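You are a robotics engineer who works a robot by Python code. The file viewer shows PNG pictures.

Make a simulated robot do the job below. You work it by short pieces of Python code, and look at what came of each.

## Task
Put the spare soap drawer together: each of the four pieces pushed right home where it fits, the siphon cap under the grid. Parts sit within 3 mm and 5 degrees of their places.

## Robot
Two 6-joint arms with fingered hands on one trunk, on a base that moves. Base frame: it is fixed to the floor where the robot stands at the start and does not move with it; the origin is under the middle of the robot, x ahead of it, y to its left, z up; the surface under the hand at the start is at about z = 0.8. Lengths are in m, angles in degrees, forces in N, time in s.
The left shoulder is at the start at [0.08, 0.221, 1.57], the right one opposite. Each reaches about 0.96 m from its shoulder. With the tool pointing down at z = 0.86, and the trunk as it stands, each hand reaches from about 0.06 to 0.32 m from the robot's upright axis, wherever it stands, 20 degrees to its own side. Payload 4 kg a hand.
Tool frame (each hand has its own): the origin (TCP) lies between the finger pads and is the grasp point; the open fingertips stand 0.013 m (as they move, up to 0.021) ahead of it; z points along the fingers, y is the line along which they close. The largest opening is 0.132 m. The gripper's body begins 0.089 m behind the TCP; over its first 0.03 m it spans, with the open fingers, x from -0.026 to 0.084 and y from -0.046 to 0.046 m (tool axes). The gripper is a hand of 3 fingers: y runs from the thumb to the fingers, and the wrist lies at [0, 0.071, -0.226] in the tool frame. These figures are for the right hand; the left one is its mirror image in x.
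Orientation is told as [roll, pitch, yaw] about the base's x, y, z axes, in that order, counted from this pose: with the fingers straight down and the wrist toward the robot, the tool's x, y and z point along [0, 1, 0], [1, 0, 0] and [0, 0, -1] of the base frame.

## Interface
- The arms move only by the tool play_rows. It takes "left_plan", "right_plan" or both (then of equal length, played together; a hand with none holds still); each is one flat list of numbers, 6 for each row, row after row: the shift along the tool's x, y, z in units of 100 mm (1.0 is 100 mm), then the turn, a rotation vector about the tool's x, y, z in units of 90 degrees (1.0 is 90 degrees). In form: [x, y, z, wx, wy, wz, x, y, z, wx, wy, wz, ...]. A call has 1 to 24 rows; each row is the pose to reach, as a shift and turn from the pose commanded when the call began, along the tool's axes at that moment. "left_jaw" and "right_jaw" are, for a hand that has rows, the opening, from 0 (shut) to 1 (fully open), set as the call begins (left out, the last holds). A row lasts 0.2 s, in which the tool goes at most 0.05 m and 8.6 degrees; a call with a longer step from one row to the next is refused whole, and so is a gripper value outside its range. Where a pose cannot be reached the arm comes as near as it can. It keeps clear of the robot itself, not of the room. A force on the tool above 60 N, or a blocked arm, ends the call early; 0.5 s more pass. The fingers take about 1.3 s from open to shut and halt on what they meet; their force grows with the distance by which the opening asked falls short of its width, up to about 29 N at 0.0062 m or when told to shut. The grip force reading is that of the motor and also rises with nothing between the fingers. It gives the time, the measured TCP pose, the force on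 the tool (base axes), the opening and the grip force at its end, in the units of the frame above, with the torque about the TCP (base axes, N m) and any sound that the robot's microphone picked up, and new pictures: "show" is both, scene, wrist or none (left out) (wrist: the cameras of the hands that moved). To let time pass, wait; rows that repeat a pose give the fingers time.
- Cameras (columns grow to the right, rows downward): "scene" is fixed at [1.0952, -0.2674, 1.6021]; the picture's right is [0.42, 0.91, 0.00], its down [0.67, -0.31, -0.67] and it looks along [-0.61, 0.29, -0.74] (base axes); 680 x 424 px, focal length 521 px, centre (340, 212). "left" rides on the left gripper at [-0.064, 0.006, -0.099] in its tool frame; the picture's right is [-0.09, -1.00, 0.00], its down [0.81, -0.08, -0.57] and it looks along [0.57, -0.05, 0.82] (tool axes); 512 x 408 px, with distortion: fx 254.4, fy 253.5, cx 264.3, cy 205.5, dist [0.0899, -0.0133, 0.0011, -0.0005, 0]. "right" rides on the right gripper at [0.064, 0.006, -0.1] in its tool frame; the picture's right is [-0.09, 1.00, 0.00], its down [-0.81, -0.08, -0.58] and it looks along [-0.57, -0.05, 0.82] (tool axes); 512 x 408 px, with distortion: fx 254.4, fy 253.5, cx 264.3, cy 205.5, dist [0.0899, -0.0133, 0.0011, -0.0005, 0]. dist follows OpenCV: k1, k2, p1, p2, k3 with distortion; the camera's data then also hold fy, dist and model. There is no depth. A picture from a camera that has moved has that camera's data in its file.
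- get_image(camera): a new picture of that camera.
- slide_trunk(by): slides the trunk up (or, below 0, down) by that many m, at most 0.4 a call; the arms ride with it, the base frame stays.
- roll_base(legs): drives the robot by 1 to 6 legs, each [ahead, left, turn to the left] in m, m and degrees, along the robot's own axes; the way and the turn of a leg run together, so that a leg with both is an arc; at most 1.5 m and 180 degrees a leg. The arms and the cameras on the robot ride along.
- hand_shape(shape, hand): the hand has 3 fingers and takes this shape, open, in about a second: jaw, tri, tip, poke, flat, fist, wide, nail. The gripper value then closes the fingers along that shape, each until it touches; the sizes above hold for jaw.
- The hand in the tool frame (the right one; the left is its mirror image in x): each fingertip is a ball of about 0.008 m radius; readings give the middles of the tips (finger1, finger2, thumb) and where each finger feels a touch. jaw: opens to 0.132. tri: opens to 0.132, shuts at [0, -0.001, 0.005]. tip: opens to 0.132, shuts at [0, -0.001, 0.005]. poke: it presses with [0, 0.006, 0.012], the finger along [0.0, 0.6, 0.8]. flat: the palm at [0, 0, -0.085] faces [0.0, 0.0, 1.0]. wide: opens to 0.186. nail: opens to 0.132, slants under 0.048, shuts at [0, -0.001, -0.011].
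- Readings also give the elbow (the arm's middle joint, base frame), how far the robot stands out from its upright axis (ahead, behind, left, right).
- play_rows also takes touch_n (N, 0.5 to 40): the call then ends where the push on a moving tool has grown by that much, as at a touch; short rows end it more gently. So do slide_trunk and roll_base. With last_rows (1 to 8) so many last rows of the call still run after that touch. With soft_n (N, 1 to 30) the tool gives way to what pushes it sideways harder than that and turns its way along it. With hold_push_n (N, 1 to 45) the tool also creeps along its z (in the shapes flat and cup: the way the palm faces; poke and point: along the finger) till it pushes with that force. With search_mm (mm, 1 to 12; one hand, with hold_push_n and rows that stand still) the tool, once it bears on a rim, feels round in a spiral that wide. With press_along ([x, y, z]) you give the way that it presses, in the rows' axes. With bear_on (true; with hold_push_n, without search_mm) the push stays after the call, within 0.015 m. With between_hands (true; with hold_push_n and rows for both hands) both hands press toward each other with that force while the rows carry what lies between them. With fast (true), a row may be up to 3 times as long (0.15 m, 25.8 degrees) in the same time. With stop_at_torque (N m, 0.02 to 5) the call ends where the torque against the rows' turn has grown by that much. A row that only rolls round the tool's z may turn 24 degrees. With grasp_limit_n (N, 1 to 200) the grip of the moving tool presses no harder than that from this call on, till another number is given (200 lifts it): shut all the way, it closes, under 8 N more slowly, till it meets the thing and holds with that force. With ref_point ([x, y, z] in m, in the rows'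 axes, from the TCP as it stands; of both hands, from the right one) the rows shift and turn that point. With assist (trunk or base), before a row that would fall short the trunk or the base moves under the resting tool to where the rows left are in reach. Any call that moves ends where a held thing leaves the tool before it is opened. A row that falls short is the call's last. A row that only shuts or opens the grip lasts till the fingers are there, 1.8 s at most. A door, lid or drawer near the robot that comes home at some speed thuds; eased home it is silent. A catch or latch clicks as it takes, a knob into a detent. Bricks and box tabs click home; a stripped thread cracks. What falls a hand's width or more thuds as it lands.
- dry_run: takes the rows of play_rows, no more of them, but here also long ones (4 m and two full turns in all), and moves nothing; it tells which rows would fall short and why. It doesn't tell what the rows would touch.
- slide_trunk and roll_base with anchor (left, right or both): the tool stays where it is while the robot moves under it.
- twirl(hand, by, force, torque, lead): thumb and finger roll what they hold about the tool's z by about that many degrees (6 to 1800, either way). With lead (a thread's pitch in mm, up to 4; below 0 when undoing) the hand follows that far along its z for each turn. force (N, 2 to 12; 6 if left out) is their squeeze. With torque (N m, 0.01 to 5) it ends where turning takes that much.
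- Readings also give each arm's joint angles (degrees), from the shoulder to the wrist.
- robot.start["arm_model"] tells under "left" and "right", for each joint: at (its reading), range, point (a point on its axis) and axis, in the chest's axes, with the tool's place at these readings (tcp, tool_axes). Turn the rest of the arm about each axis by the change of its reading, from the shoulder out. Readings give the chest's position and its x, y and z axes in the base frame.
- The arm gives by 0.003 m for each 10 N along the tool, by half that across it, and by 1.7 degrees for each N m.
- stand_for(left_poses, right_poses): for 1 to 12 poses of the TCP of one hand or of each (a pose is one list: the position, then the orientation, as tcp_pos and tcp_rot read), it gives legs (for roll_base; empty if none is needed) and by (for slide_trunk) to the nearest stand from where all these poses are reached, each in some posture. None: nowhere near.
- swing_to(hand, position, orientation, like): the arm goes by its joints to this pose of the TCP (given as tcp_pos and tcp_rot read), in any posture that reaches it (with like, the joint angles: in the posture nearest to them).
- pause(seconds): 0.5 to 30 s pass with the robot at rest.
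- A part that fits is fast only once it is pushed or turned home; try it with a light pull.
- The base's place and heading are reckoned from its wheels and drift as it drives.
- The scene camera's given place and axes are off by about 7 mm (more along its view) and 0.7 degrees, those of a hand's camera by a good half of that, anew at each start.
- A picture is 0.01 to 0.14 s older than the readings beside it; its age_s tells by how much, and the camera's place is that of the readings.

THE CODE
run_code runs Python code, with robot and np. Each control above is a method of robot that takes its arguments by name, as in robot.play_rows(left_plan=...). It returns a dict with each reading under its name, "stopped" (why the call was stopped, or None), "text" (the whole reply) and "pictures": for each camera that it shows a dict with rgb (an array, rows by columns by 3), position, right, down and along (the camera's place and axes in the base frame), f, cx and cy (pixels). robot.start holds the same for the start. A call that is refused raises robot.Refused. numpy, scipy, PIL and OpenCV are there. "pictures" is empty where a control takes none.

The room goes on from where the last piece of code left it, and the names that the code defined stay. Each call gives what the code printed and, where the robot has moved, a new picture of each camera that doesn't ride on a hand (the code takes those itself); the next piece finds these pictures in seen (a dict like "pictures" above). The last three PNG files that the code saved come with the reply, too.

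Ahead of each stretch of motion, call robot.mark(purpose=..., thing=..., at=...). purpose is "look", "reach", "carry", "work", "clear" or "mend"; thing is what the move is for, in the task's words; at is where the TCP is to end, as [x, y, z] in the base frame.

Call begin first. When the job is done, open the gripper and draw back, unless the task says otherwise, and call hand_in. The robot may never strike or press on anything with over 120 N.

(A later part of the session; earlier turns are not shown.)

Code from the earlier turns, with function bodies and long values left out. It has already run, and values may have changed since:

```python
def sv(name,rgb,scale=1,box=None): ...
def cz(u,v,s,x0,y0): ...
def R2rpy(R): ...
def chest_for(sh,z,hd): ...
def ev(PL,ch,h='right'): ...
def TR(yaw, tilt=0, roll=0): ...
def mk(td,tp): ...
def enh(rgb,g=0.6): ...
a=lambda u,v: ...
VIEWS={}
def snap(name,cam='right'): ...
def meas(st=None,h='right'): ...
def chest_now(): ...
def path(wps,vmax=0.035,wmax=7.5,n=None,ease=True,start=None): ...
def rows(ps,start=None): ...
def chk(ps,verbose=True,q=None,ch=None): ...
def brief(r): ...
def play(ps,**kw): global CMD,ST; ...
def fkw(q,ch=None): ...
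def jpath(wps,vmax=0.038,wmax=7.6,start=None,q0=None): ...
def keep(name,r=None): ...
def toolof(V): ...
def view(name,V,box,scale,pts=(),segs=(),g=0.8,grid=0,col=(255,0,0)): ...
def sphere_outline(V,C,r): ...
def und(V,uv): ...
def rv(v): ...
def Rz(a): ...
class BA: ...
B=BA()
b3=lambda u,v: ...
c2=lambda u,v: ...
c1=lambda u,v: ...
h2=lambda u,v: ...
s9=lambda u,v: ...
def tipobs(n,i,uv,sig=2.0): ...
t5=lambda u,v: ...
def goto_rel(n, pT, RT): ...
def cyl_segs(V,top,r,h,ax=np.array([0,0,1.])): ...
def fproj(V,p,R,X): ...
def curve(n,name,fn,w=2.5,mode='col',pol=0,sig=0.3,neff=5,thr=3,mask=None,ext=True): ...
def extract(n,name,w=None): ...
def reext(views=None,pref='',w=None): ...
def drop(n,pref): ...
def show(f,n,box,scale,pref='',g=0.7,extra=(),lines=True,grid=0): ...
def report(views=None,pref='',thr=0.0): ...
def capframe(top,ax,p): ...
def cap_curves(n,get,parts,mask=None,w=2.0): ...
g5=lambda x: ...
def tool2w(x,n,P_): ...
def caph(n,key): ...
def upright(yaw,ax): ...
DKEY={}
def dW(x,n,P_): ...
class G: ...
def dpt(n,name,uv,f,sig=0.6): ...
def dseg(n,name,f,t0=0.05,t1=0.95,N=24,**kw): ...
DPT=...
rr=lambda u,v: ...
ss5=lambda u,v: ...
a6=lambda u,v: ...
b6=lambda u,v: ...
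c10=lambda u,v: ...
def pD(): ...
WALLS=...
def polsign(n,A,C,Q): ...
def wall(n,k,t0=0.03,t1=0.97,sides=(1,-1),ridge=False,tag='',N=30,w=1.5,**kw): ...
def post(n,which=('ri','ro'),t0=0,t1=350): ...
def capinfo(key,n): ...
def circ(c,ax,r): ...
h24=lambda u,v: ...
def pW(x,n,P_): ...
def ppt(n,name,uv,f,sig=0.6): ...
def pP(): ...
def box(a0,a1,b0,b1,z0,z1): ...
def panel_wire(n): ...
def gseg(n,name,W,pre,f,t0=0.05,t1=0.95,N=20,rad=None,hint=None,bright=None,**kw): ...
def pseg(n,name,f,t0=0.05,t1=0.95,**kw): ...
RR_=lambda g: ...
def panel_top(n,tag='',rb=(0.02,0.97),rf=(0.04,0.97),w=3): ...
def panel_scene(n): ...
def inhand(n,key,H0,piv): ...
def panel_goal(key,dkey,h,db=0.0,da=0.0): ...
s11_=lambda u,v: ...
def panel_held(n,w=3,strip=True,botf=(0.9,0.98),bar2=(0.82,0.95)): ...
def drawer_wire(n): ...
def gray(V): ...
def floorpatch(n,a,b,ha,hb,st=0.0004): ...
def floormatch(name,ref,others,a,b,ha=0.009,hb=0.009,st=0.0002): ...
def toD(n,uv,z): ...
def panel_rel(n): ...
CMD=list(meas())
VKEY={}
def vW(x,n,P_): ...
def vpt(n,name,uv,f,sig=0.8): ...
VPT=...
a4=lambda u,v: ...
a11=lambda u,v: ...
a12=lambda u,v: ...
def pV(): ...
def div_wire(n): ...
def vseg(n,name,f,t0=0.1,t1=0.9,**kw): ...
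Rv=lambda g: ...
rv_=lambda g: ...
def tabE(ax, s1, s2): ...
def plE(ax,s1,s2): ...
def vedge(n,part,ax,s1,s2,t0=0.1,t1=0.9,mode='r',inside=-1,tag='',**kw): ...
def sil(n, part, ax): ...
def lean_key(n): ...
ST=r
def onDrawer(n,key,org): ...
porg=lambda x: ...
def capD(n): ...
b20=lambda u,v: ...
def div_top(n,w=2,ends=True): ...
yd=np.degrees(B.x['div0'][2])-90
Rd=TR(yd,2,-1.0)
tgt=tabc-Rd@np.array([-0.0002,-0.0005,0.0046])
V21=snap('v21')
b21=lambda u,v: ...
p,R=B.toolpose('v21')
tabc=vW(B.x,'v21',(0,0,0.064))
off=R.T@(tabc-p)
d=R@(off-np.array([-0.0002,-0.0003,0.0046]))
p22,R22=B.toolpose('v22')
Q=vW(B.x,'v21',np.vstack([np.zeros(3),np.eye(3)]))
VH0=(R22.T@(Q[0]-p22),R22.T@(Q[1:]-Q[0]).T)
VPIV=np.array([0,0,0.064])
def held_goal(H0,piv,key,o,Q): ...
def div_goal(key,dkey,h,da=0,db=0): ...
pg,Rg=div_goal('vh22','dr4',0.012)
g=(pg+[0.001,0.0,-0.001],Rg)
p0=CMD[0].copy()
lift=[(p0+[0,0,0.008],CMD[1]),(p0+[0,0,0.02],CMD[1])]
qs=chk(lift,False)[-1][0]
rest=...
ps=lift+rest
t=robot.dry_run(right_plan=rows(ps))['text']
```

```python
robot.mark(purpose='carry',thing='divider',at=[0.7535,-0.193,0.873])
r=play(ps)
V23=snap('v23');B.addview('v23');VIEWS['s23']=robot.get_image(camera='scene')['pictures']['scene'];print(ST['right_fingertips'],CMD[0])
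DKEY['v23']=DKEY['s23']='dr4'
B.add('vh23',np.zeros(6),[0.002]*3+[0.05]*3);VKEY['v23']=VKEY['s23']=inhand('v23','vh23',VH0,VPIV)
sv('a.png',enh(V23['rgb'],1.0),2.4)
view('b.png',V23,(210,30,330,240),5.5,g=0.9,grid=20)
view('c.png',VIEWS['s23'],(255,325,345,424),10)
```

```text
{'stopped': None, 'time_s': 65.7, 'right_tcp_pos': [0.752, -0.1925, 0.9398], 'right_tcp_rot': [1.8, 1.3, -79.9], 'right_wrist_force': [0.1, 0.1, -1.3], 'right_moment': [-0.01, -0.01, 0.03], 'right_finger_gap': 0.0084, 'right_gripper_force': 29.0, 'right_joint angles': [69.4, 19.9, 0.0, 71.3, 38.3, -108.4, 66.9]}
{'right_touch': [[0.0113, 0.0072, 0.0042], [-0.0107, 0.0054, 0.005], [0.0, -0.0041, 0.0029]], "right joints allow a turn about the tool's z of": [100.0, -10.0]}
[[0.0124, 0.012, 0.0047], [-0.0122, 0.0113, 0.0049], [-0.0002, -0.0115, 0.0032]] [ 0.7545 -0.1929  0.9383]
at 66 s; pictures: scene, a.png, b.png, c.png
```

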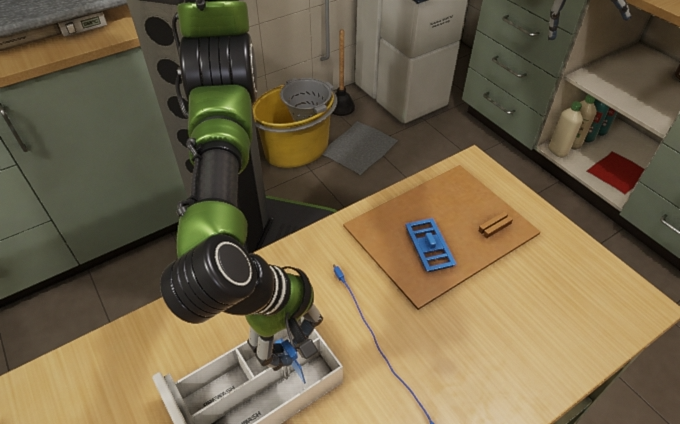

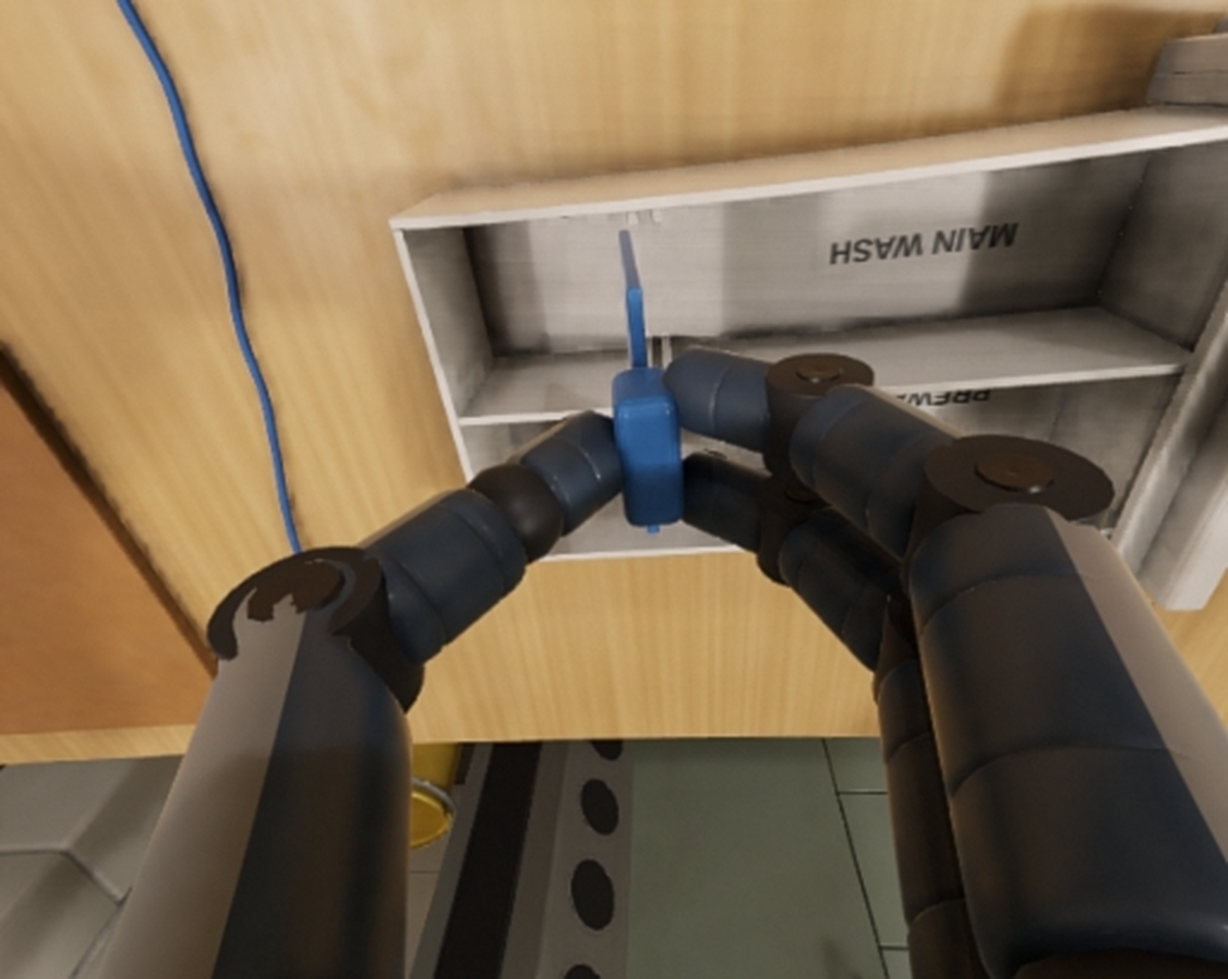

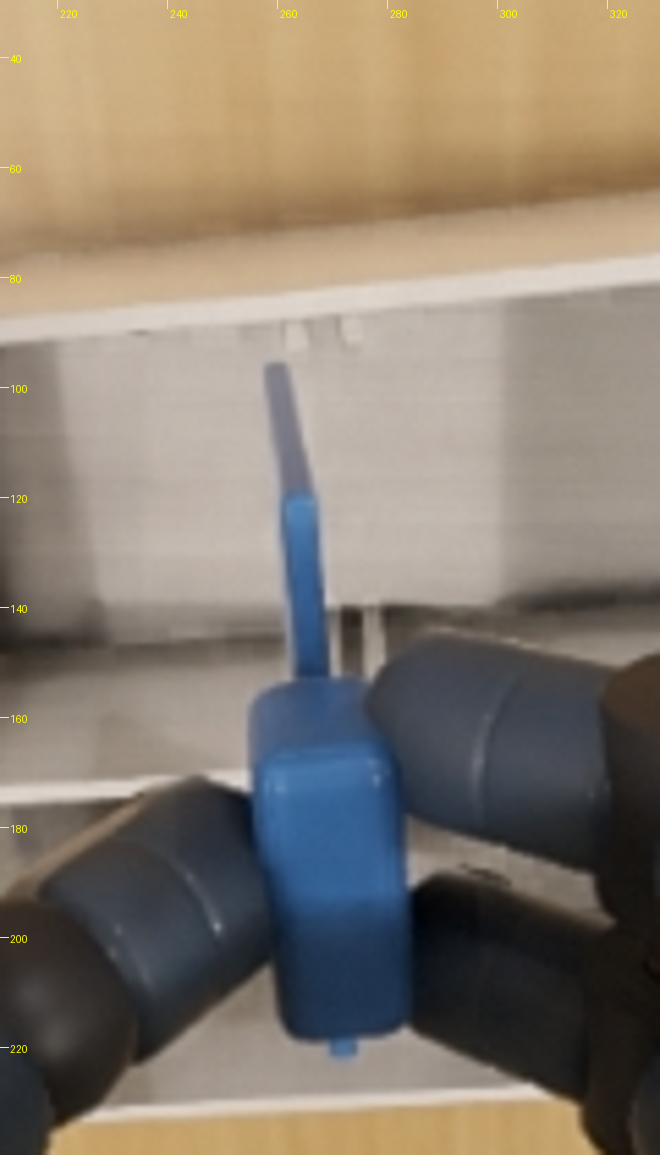

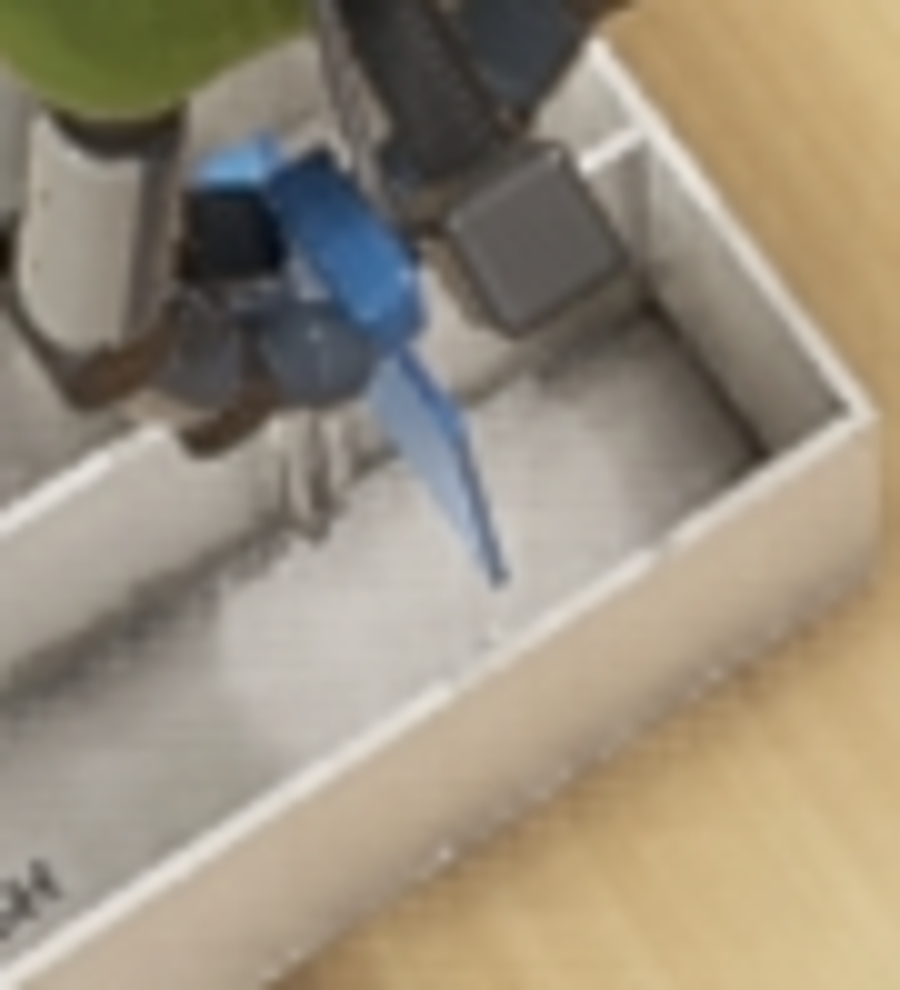

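```python
c23=lambda u,v:cz(u,v,5.5,210,30)
for k,uv in dict(backR=(395,224),mid=(459,421)).items(): dpt('v23',k,h24(*uv),DPT[k],1.5)
dpt('v23','rib3',c23(297,334),DPT['rib3'],0.7);dpt('v23','rib4',c23(351,331),DPT['rib4'],0.7)
B.solve(['d_v23'],verbose=False)
def drawer_div(n,w=2):
    wall(n,'F',0.02,0.9,w=w,N=44);wall(n,'B',0.3,0.97,w=w);wall(n,'M',0.02,0.17,w=w,N=10,neff=2,tag='a');wall(n,'M',0.62,0.93,w=w,N=14,neff=3);wall(n,'N',0.17,0.42,w=w,N=14,neff=3)
drawer_div('v23')
B.x['vh23']=np.array([0,0,0,0.06,0,0])
vpt('v23','tP',c23(299,493),VPT['tP'],0.5);vpt('v23','bP',c23(276,363),VPT['bP'],0.4);vpt('v23','tM',c23(343,1056),VPT['tM'],0.5)
B.solve(['d_v23','vh23'],verbose=False);reext(['v23'],w=1.5)
def div_held(n,w=1.5):
    div_top(n,w=w)
    vedge(n,'P',2,1,1,0.05,0.6,w=w,mode='r');vedge(n,'P',2,1,-1,0.05,0.9,w=w,mode='r')
    for k in ['v_T0+1+1','v_T0-1+1']: drop(n,k)
div_held('v23')
for _ in range(2): B.solve(['d_v23','vh23'],verbose=False);reext(['v23'],w=1.2)
B.solve(it=3);pV();pD();report(['v23'],thr=0.15);print(B.x['vh23'],B.sd['vh23'],B.x['d_v23'],{k[1]:v.round(1) for k,v in B.r.items() if k[0]=='v23' and k not in B.cur})
def div_rel(n):
    g_=G(B.x);gv=G(B.x,'V');d=B.x[DKEY[n]];Q=Rz(d[2])
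    X=vW(B.x,n,[(-gv.W,0,0),(gv.W,0,0),(0,0,0),(0,0,gv.H)]);X=(X-[d[0],d[1],0])@Q-[g_.aF/2,g_.bS,g_.zt]
    print('near,far,mid,top (mm)',(X*1000).round(2).tolist());return X
div_rel('v23')
rw=[dW(B.x,'v23',np.array(WALLS[k](G(B.x),o))) for k in['r1','r2','r3','r4'] for o in(1,-1)]
show('a.png','v23',(235,70,305,160),12,g=1.0,extra=rw)
show('b.png','v23',(150,0,512,270),3.3,g=1.0)
show('c.png','s23',(265,330,325,400),14,extra=div_wire('s23')[:12]+rw)
```

```text
rms 0.46635150454290286 it 2
{'W': 28.0, 'H': 54.7, 't': 3.0, 'Lt': 13.4, 'Tt': 5.7, 'Z0': 55.1, 'Z1': 72.8, 'R': 2.3, 'r': 0.6} [ 0.6117  0.2987  1.7221 -0.019  -0.0009] [98.6683 -1.0875 -0.0523]
{'zt': np.float64(857.8), 'zf': np.float64(803.5), 'zp': np.float64(840.1), 'zr': np.float64(855.5), 'aN': np.float64(-60.3), 'aF': np.float64(60.5), 'aP': np.float64(-30.2), 'fN': np.float64(-69.1), 'fF': np.float64(69.1), 'bC': np.float64(-119.8), 'bF': np.float64(-229.8), 'bP': np.float64(-58.4), 'bS': np.float64(-68.4), 't': np.float64(2.8), 'tf': np.float64(2.9), 'rt': np.float64(2.6), 'rg': np.float64(4.1), 'rd': np.float64(4.4), 'ro': np.float64(4.8), 'ri': np.float64(3.4), 'zb': np.float64(800.3)} [ 0.7175 -0.1261  0.1448] 8.293655075673252
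v23/d_M+ n14 0.23±0.13 | v23/d_M- n14 -0.15±0.15 | v23/v_T1-1+1 n4 0.21±0.31 | v23/v_T1-1+1b n4 -0.01±0.34 | v23/v_T1+1-1 n4 0.06±0.57 | v23/v_T1+1-1b n4 0.04±0.34 | v23/v_P2+1-1 n12 -0.22±0.06
[ 0.     -0.0002  0.0015  0.0685 -0.0037 -0.0098] [0.0004 0.0003 0.0008 0.0029 0.0049 0.0056] [-0.      0.0004 -0.      0.0002 -0.0009 -0.0007] {'dp_backR': array([-0. ,  0.2]), 'dp_mid': array([-1.4,  0.4]), 'dp_rib3': array([-0.4,  0.4]), 'dp_rib4': array([ 0. , -0.1]), 'vp_tP': array([-0.3,  1.6]), 'vp_bP': array([-0.2,  0.1]), 'vp_tM': array([0.4, 0.5])}
near,far,mid,top (mm) [[-29.28, 5.49, 13.99], [26.78, 5.09, 13.95], [-1.25, 5.29, 13.97], [-1.24, 1.21, 68.51]]
at 66 s; pictures: a.png, b.png, c.png
```

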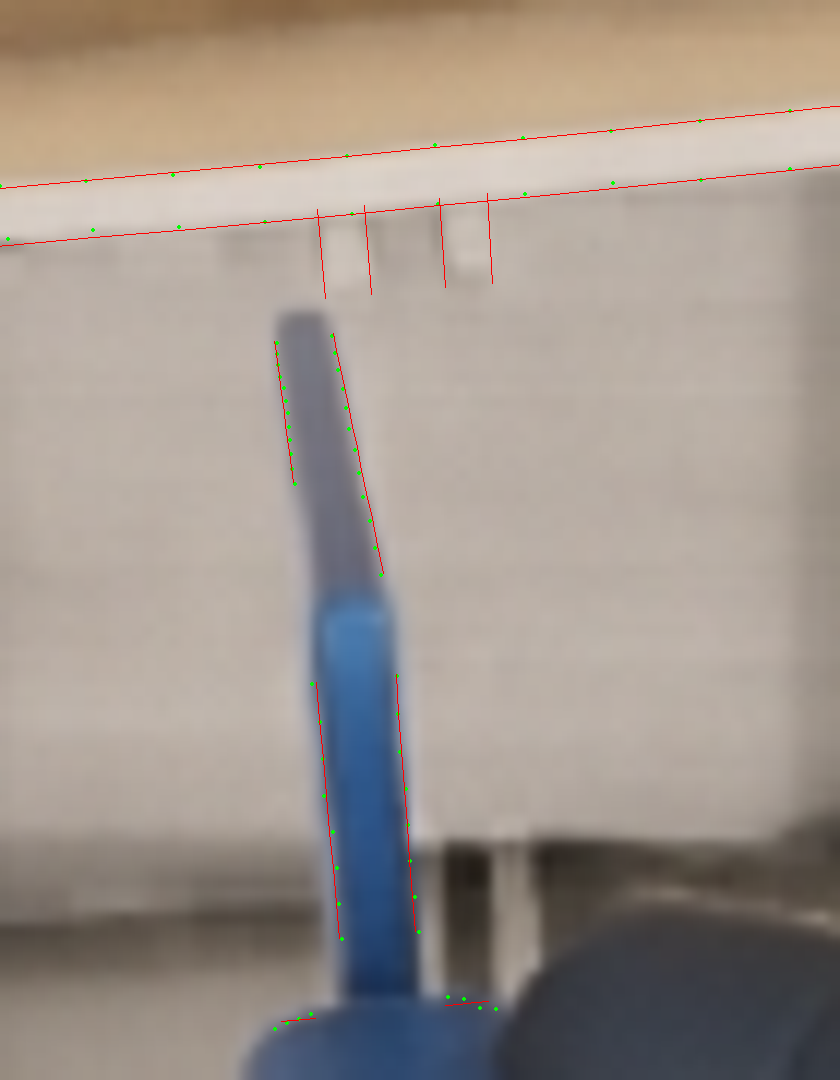

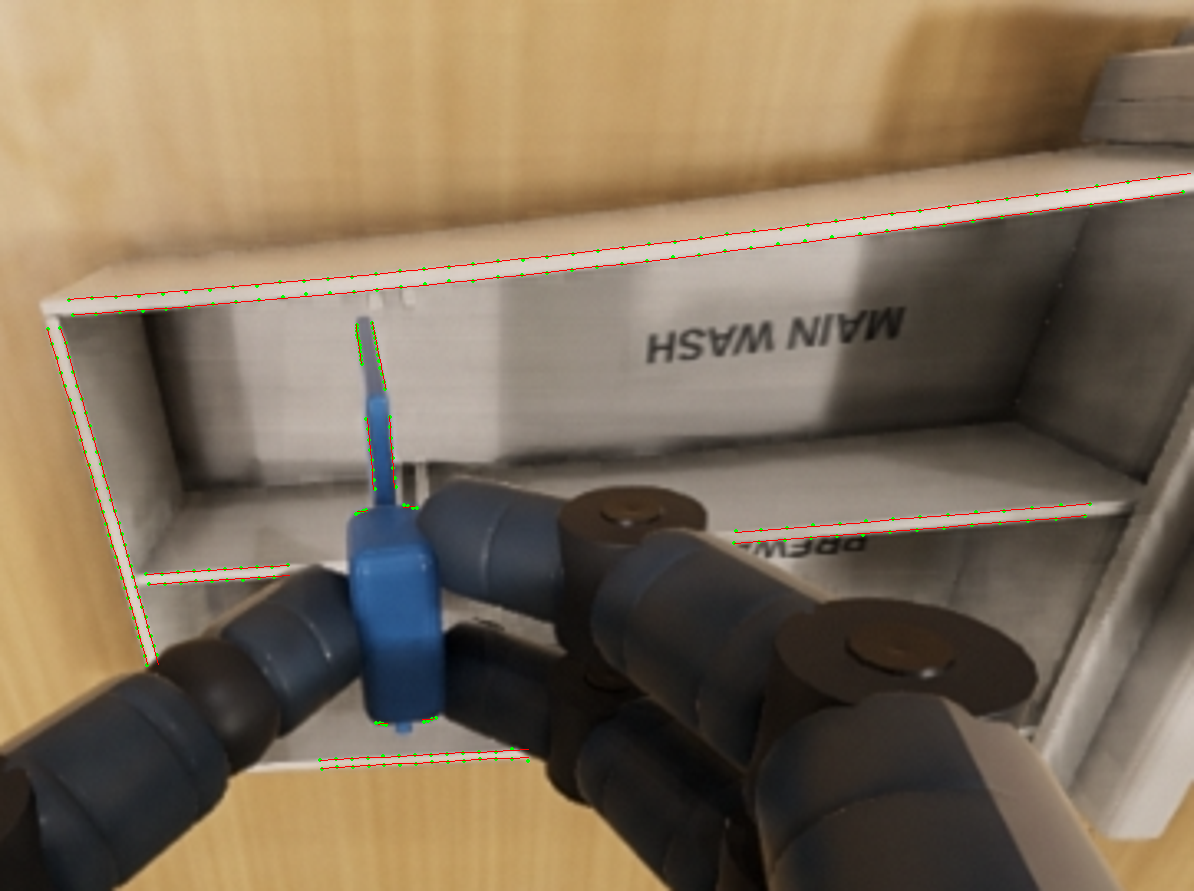

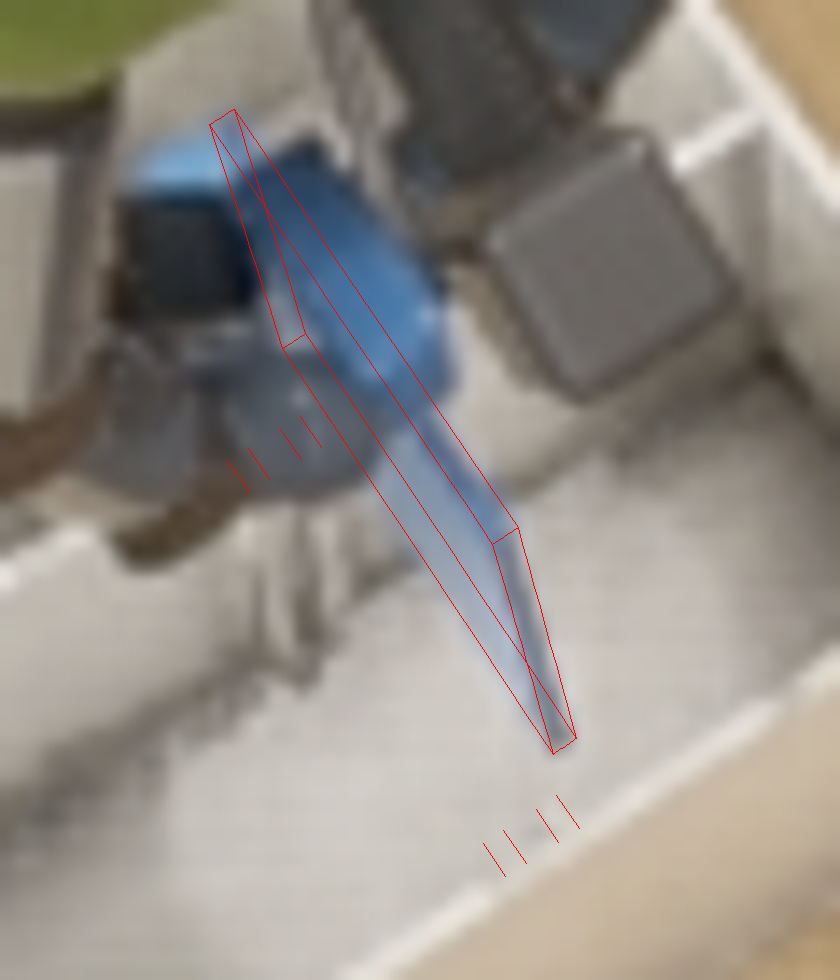

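```python
pg,Rg=div_goal('vh23','dr4',0.004);g=goto_rel('v23',pg,Rg);print(pg,R2rpy(Rg),g[0]-CMD[0])
ps=path([g],vmax=0.006,wmax=2.2)
r=play(ps)
V24=snap('v24');B.addview('v24');VIEWS['s24']=robot.get_image(camera='scene')['pictures']['scene'];print(ST['right_fingertips'],CMD[0])
DKEY['v24']=DKEY['s24']='dr4'
B.add('vh24',B.x['vh23'],[0.0005]*3+[0.02,0.01,0.01]);VKEY['v24']=VKEY['s24']=inhand('v24','vh24',VH0,VPIV)
drawer_div('v24',w=4)
for _ in range(3): B.solve(['d_v24'],verbose=False);reext(['v24'],w=1.5)
div_held('v24',w=2)
def endbot(n): vedge(n,'P',1,1,-1,0.1,0.9,w=1.5,N=4,neff=2,mode='r')
endbot('v24');endbot('v23')
B.obs['tie24']=(None,lambda x,p,R:(x['vh24']-x['vh23'])/np.array([2e-4,3e-4,2e-4,0.02,0.003,0.005]))
for _ in range(3): B.solve(['d_v24','vh24','vh23'],verbose=False);reext(['v24'],w=1.2)
report(['v24'],thr=0.15);print(B.x['vh24'],B.x['d_v24']);div_rel('v24')
rw=[dW(B.x,'v24',np.array(WALLS[k](G(B.x),o))) for k in['r1','r2','r3','r4'] for o in(1,-1)]
show('a.png','v24',(235,70,305,160),12,g=1.0,extra=rw)
view('b.png',V24,(235,70,305,160),12,g=1.3)
show('c.png','v24',(100,0,512,270),2.9,g=1.0)
```

```text
[ 0.7534 -0.1925  0.9297] [  1.8246  -3.065  -79.5137] [ 0.0013 -0.     -0.0098]
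{'stopped': None, 'time_s': 67.2, 'right_tcp_pos': [0.7517, -0.191, 0.9304], 'right_tcp_rot': [1.8, -3.2, -79.5], 'right_wrist_force': [-0.3, 0.4, -0.5], 'right_moment': [0.01, -0.01, 0.0], 'right_finger_gap': 0.0084, 'right_gripper_force': 28.8, 'right_joint angles': [67.5, 18.6, 0.0, 72.4, 34.4, -105.8, 66.6]}
{'right_touch': [[0.0121, 0.0074, 0.0033], [-0.0109, 0.0058, 0.0052], [-0.0003, -0.004, 0.0032]], "right joints allow a turn about the tool's z of": [100.0, -20.0]}
[[0.0124, 0.012, 0.0047], [-0.0122, 0.0113, 0.0049], [-0.0002, -0.0115, 0.0032]] [ 0.7557 -0.1929  0.9285]
v24/d_Ma- n10 -0.07±0.44 | v24/d_M+ n13 0.23±0.30 | v24/d_M- n12 -0.15±0.11 | v24/v_T1-1+1 n4 0.21±0.22 | v24/v_T1+1-1 n4 -0.24±0.43 | v24/v_T1+1-1b n4 0.08±0.55 | v24/v_P2+1+1 n12 0.15±0.20 | v24/v_P2+1-1 n12 -0.17±0.07
[ 0.     -0.0002  0.0016  0.072  -0.006  -0.0089] [ 0.0005 -0.0003 -0.0001  0.001  -0.0006  0.0011]
near,far,mid,top (mm) [[-28.51, 1.36, 3.93], [27.55, 1.49, 4.09], [-0.48, 1.42, 4.01], [-0.64, 1.28, 58.7]]
at 67 s; pictures: scene, a.png, b.png, c.png
```

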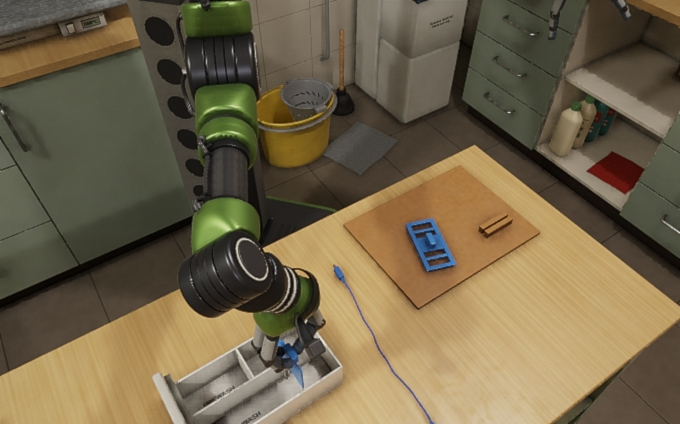

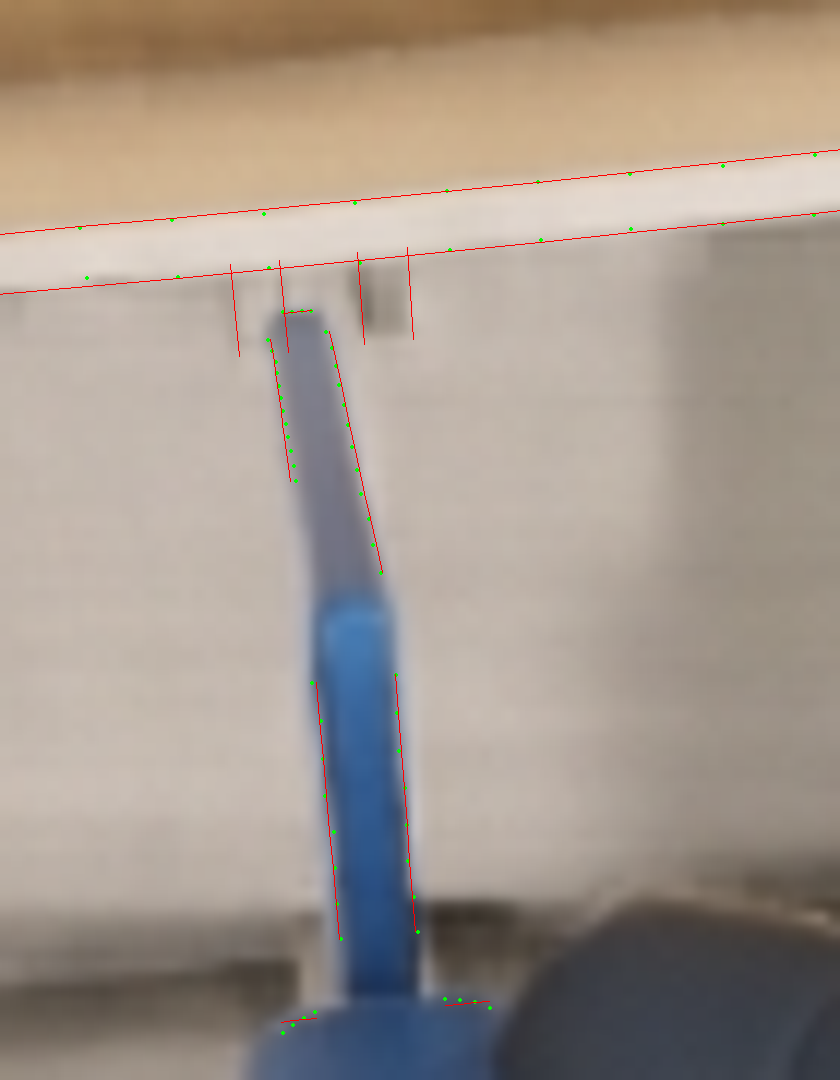

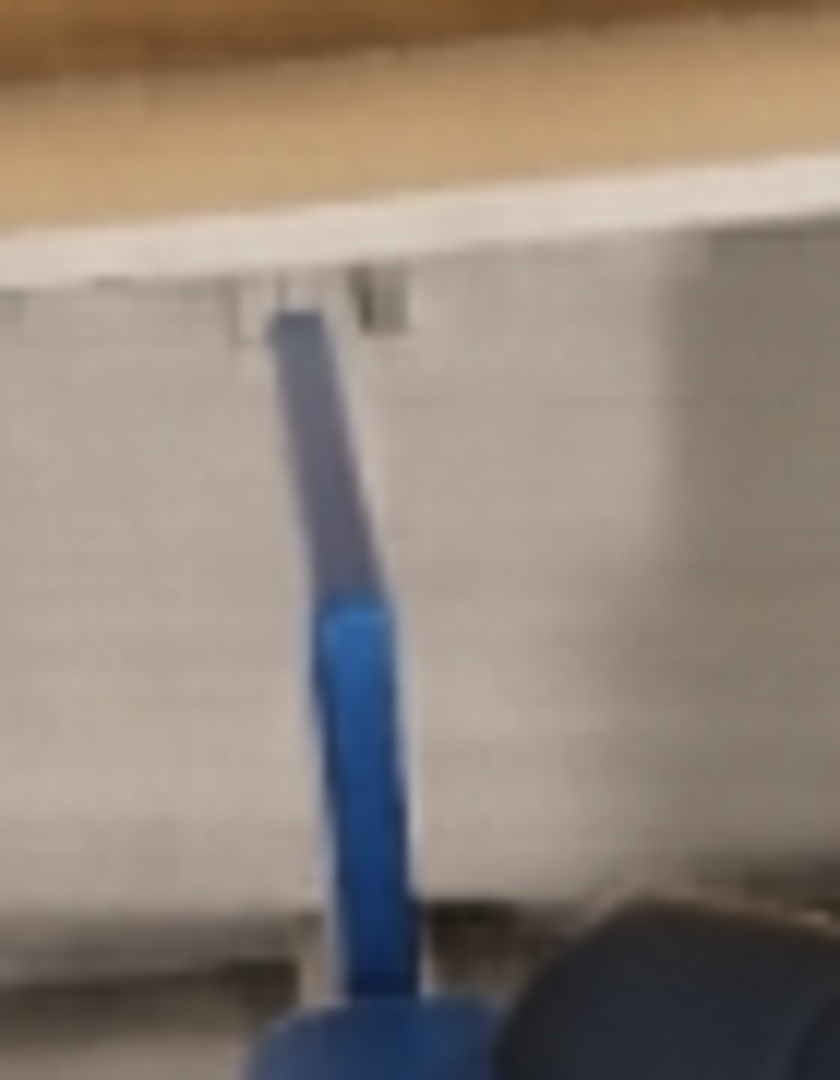

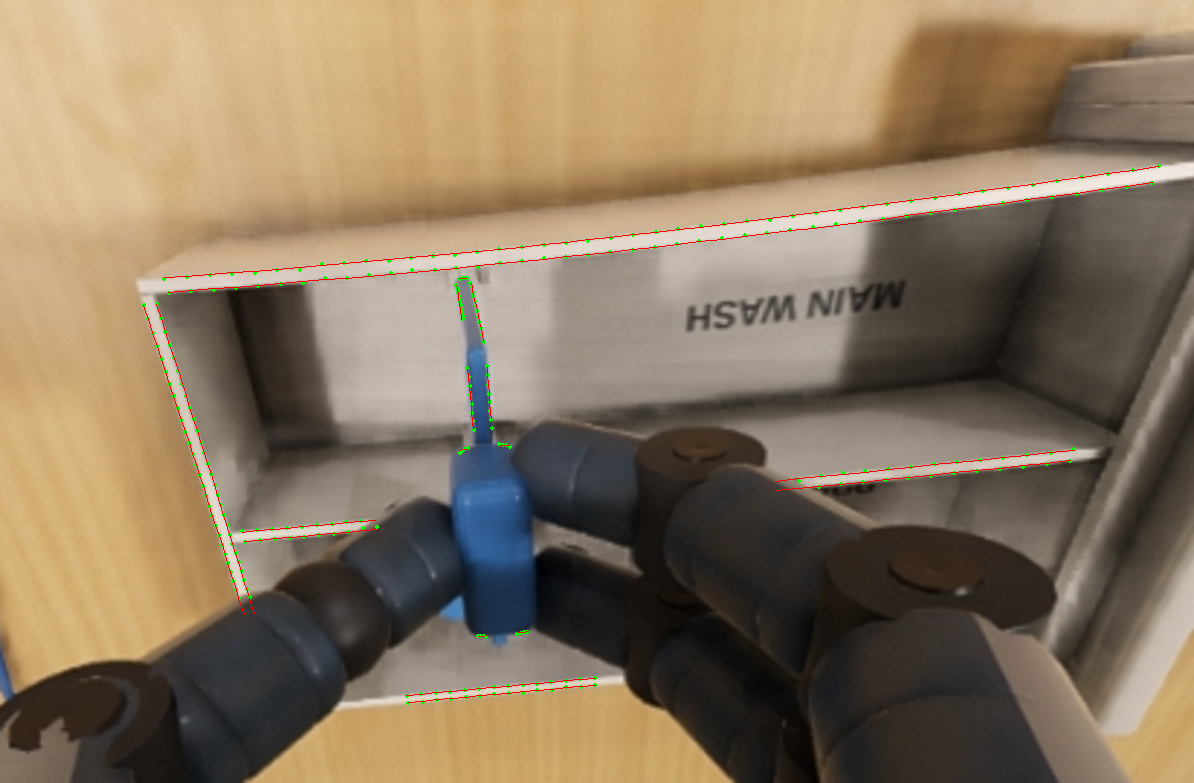

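```python
pg,Rg=div_goal('vh24','dr4',0.0008,db=0.0001);g=goto_rel('v24',pg,Rg);g=(g[0],CMD[1]);print(g[0]-CMD[0])
r=play(path([g],n=2,ease=False),touch_n=3)
def meas_div(n,prev):
    V=snap(n);B.addview(n);DKEY[n]=DKEY[prev];k='vh'+n[1:]
    B.add(k,B.x['vh'+prev[1:]],[0.0002,0.0004,0.0002,0.02,0.004,0.005]);VKEY[n]=inhand(n,k,VH0,VPIV)
    drawer_div(n,w=4)
    for _ in range(3): B.solve(['d_'+n],verbose=False);reext([n],w=1.5)
    div_held(n,w=2)
    for _ in range(3): B.solve(['d_'+n,k],verbose=False);reext([n],w=1.2)
    report([n],thr=0.2);print(B.x[k],B.x['d_'+n]);div_rel(n)
    rw=[dW(B.x,n,np.array(WALLS[kk](G(B.x),o))) for kk in['r1','r2','r3','r4'] for o in(1,-1)]
    show('a.png',n,(235,70,305,160),10,g=1.0,extra=rw)
    view('b.png',V,(235,70,305,160),10,g=1.3)
meas_div('v25','v24')
```

```text
[ 0.0009 -0.001  -0.0032]
{'stopped': None, 'time_s': 67.9, 'right_tcp_pos': [0.7542, -0.1929, 0.9276], 'right_tcp_rot': [1.8, -3.2, -79.4], 'right_wrist_force': [-0.9, 0.5, -0.5], 'right_moment': [0.0, -0.02, 0.03], 'right_finger_gap': 0.0088, 'right_gripper_force': 29.5, 'right_joint angles': [67.6, 18.8, 0.0, 71.7, 34.3, -105.4, 66.3]}
{'right_touch': [[0.0119, 0.0075, 0.0038], [-0.0113, 0.0064, 0.0051], [0.0003, -0.0053, 0.0024]], "right joints allow a turn about the tool's z of": [100.0, -20.0]}
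v25/v_P2+1+1 n12 0.26±0.16 | v25/v_P2+1-1 n12 -0.25±0.09
[-0.0001 -0.0002  0.0016  0.066  -0.0052 -0.0078] [-0.0002  0.0008  0.0004  0.001  -0.0007  0.0005]
near,far,mid,top (mm) [[-27.96, 0.41, 1.64], [28.1, 0.62, 1.79], [0.07, 0.51, 1.72], [-0.08, 0.67, 56.41]]
at 68 s; pictures: scene, a.png, b.png
```

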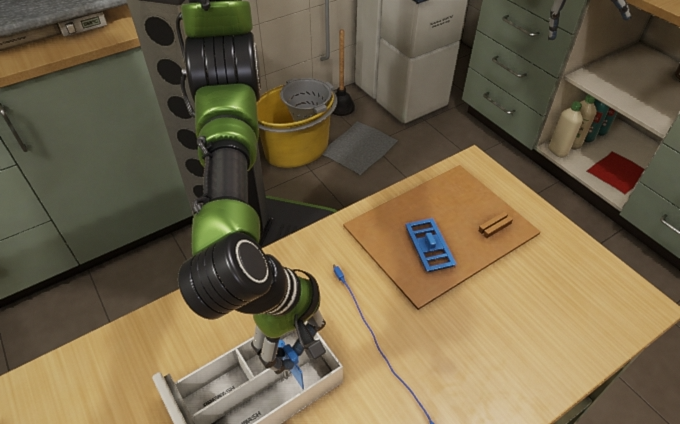

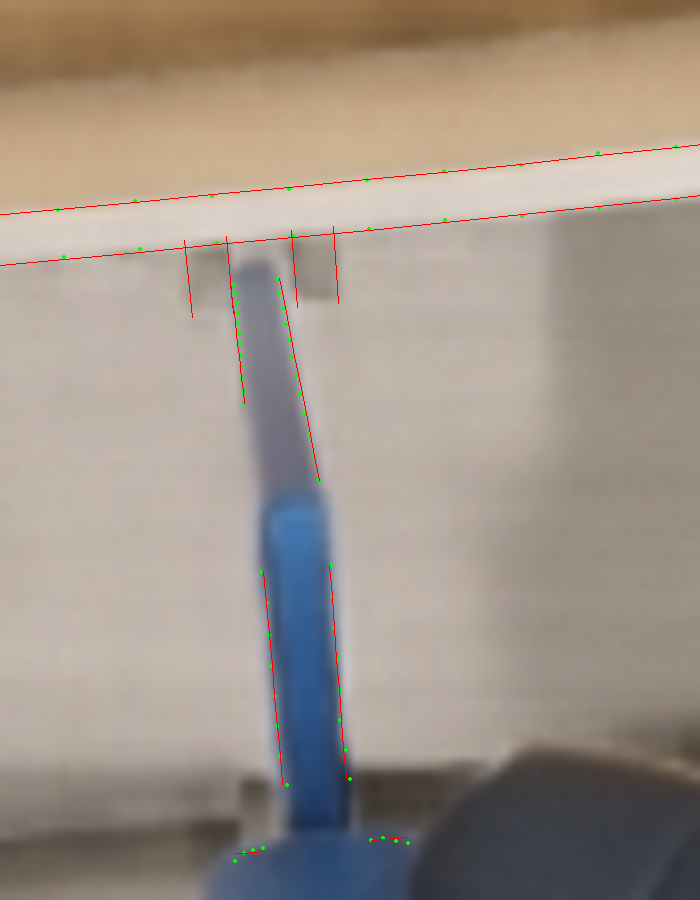

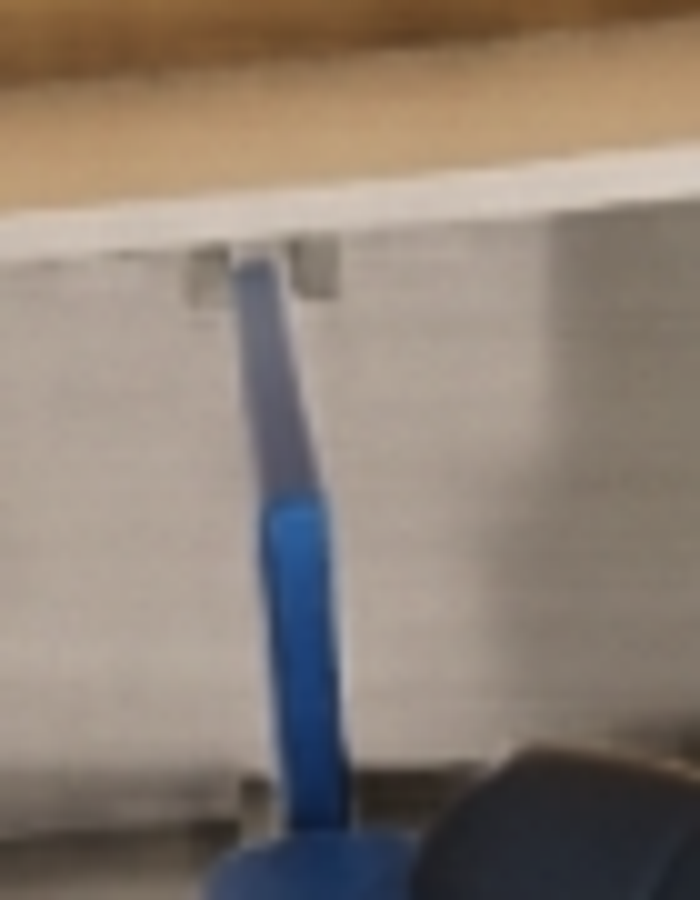

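```python
vdir=Rz(B.x['dr4'][2])@[0,1,0]
p0=CMD[0]-0.00055*vdir;Rc0=CMD[1];z25=ST['right_tcp_pos'][2]
hs=[0.0005,0.0013,0.0023,0.0033,0.0043,0.0055,0.007,0.009,0.012,0.016,0.021,0.026,0.031,0.036,0.041,0.045,0.048,0.050,0.052,0.0535,0.055,0.0565]
r=play([(p0-[0,0,h],Rc0) for h in hs],touch_n=3.5)
print('travel',z25-r['right_tcp_pos'][2])
V26=snap('v26');B.addview('v26')
sv('a.png',enh(V26['rgb'],1.0),2.4)
```

```text
{'stopped': "stopped in row 22 (right hand): the force on the tool changed by as much as was asked; the commanded pose now lies on the row's line, as far along as the tool got", 'time_s': 73.2, 'right_tcp_pos': [0.7547, -0.1931, 0.8727], 'right_tcp_rot': [1.8, -3.2, -79.5], 'right_wrist_force': [0.8, -0.1, 1.9], 'right_moment': [0.01, 0.0, -0.02], 'right_finger_gap': 0.0091, 'right_gripper_force': 29.0, 'right_joint angles': [67.6, 21.0, 0.0, 59.0, 33.2, -96.7, 60.3]}
{'right_touch': [[0.0124, 0.0064, 0.0037], [-0.0114, 0.0056, 0.0052], [-0.0001, -0.006, 0.003]], "right joints allow a turn about the tool's z of": [100.0, -240.0], 'stopped in row 22 (right hand)': "the force on the tool changed by as much as was asked; the commanded pose now lies on the row's line, as far along as the tool got"}
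travel 0.05489999999999995
at 73 s; pictures: scene, a.png
```

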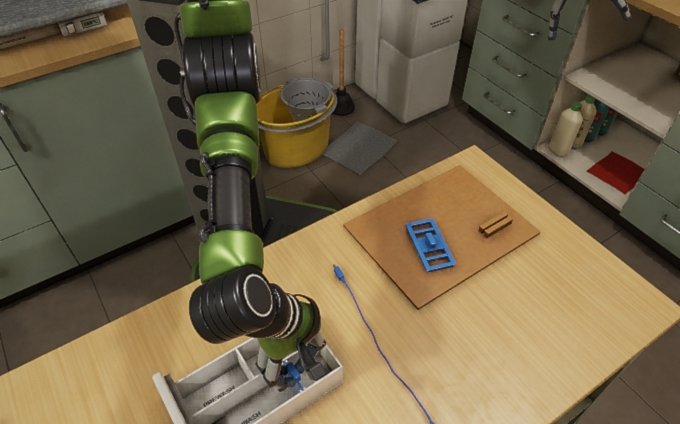

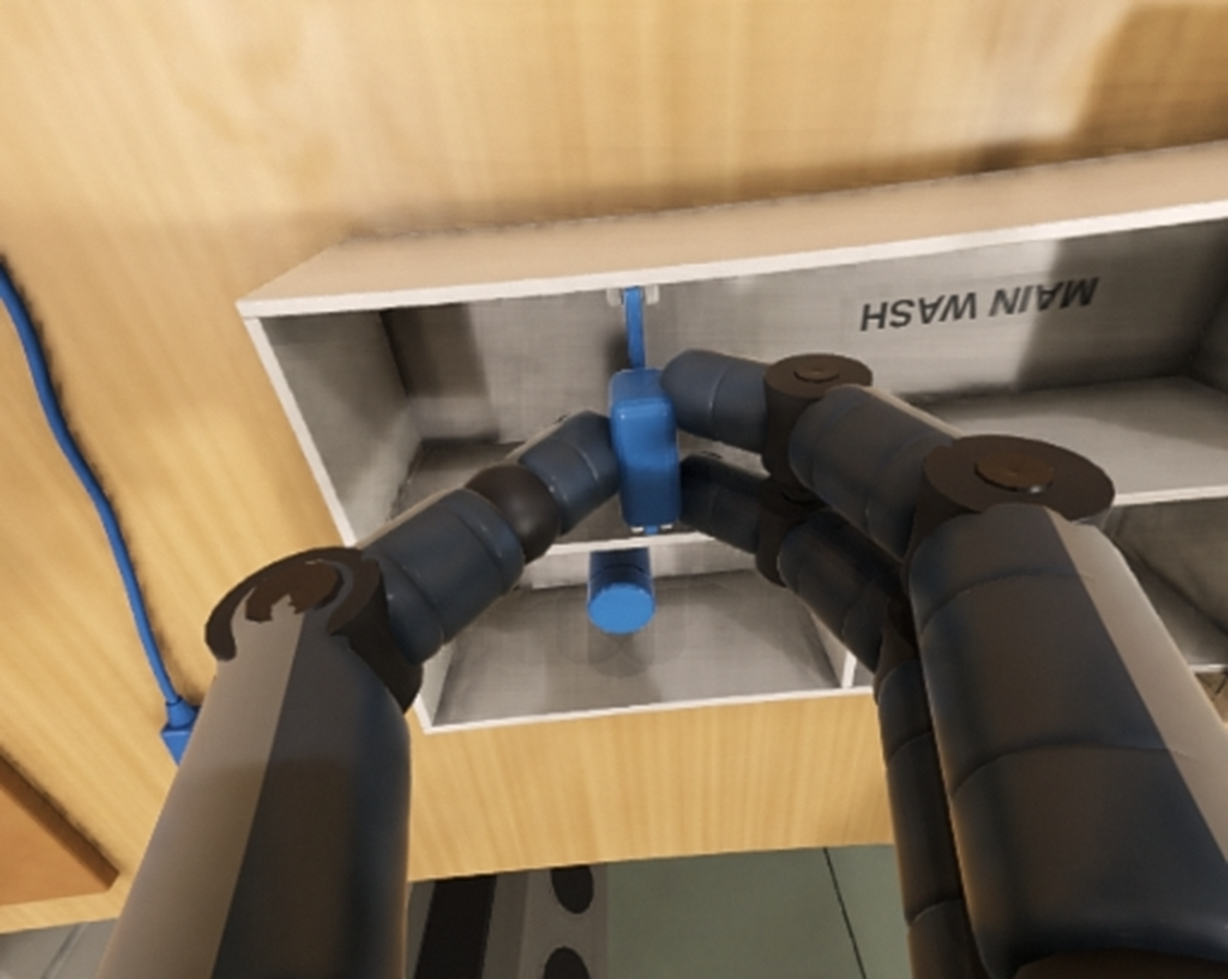

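```python
robot.mark(purpose='work',thing='divider',at=[0.7547,-0.193,0.870])
p0,Rc0=CMD[0].copy(),CMD[1]
r=play([(p0+[0,0,-0.0012*(i+1)],Rc0) for i in range(11)],touch_n=17)
print('travel',z25-r['right_tcp_pos'][2],ST['right_fingertips'])
V27=snap('v27');B.addview('v27')
sv('a.png',enh(V27['rgb'],1.0),2.4)
```

```text
{'stopped': "stopped in row 10 (right hand): the force on the tool changed by as much as was asked; the commanded pose now lies on the row's line, as far along as the tool got", 'time_s': 75.7, 'right_tcp_pos': [0.7546, -0.1904, 0.8723], 'right_tcp_rot': [1.8, -3.2, -79.6], 'right_wrist_force': [-1.0, -0.3, 5.0], 'right_moment': [-0.03, -0.01, -0.03], 'right_finger_gap': 0.0102, 'right_gripper_force': 29.7, 'right_joint angles': [67.5, 21.3, 0.0, 58.5, 33.2, -96.4, 60.4]}
{'right_touch': [[0.0117, 0.0067, 0.0038], [-0.011, 0.0058, 0.0042], [0.0, -0.0049, 0.0023]], "right joints allow a turn about the tool's z of": [100.0, -240.0], 'stopped in row 10 (right hand)': "the force on the tool changed by as much as was asked; the commanded pose now lies on the row's line, as far along as the tool got"}
travel 0.055300000000000016 [[0.0119, 0.0118, 0.0032], [-0.0122, 0.0113, 0.0049], [0.0006, -0.0113, 0.0024]]
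at 76 s; pictures: scene, a.png
```

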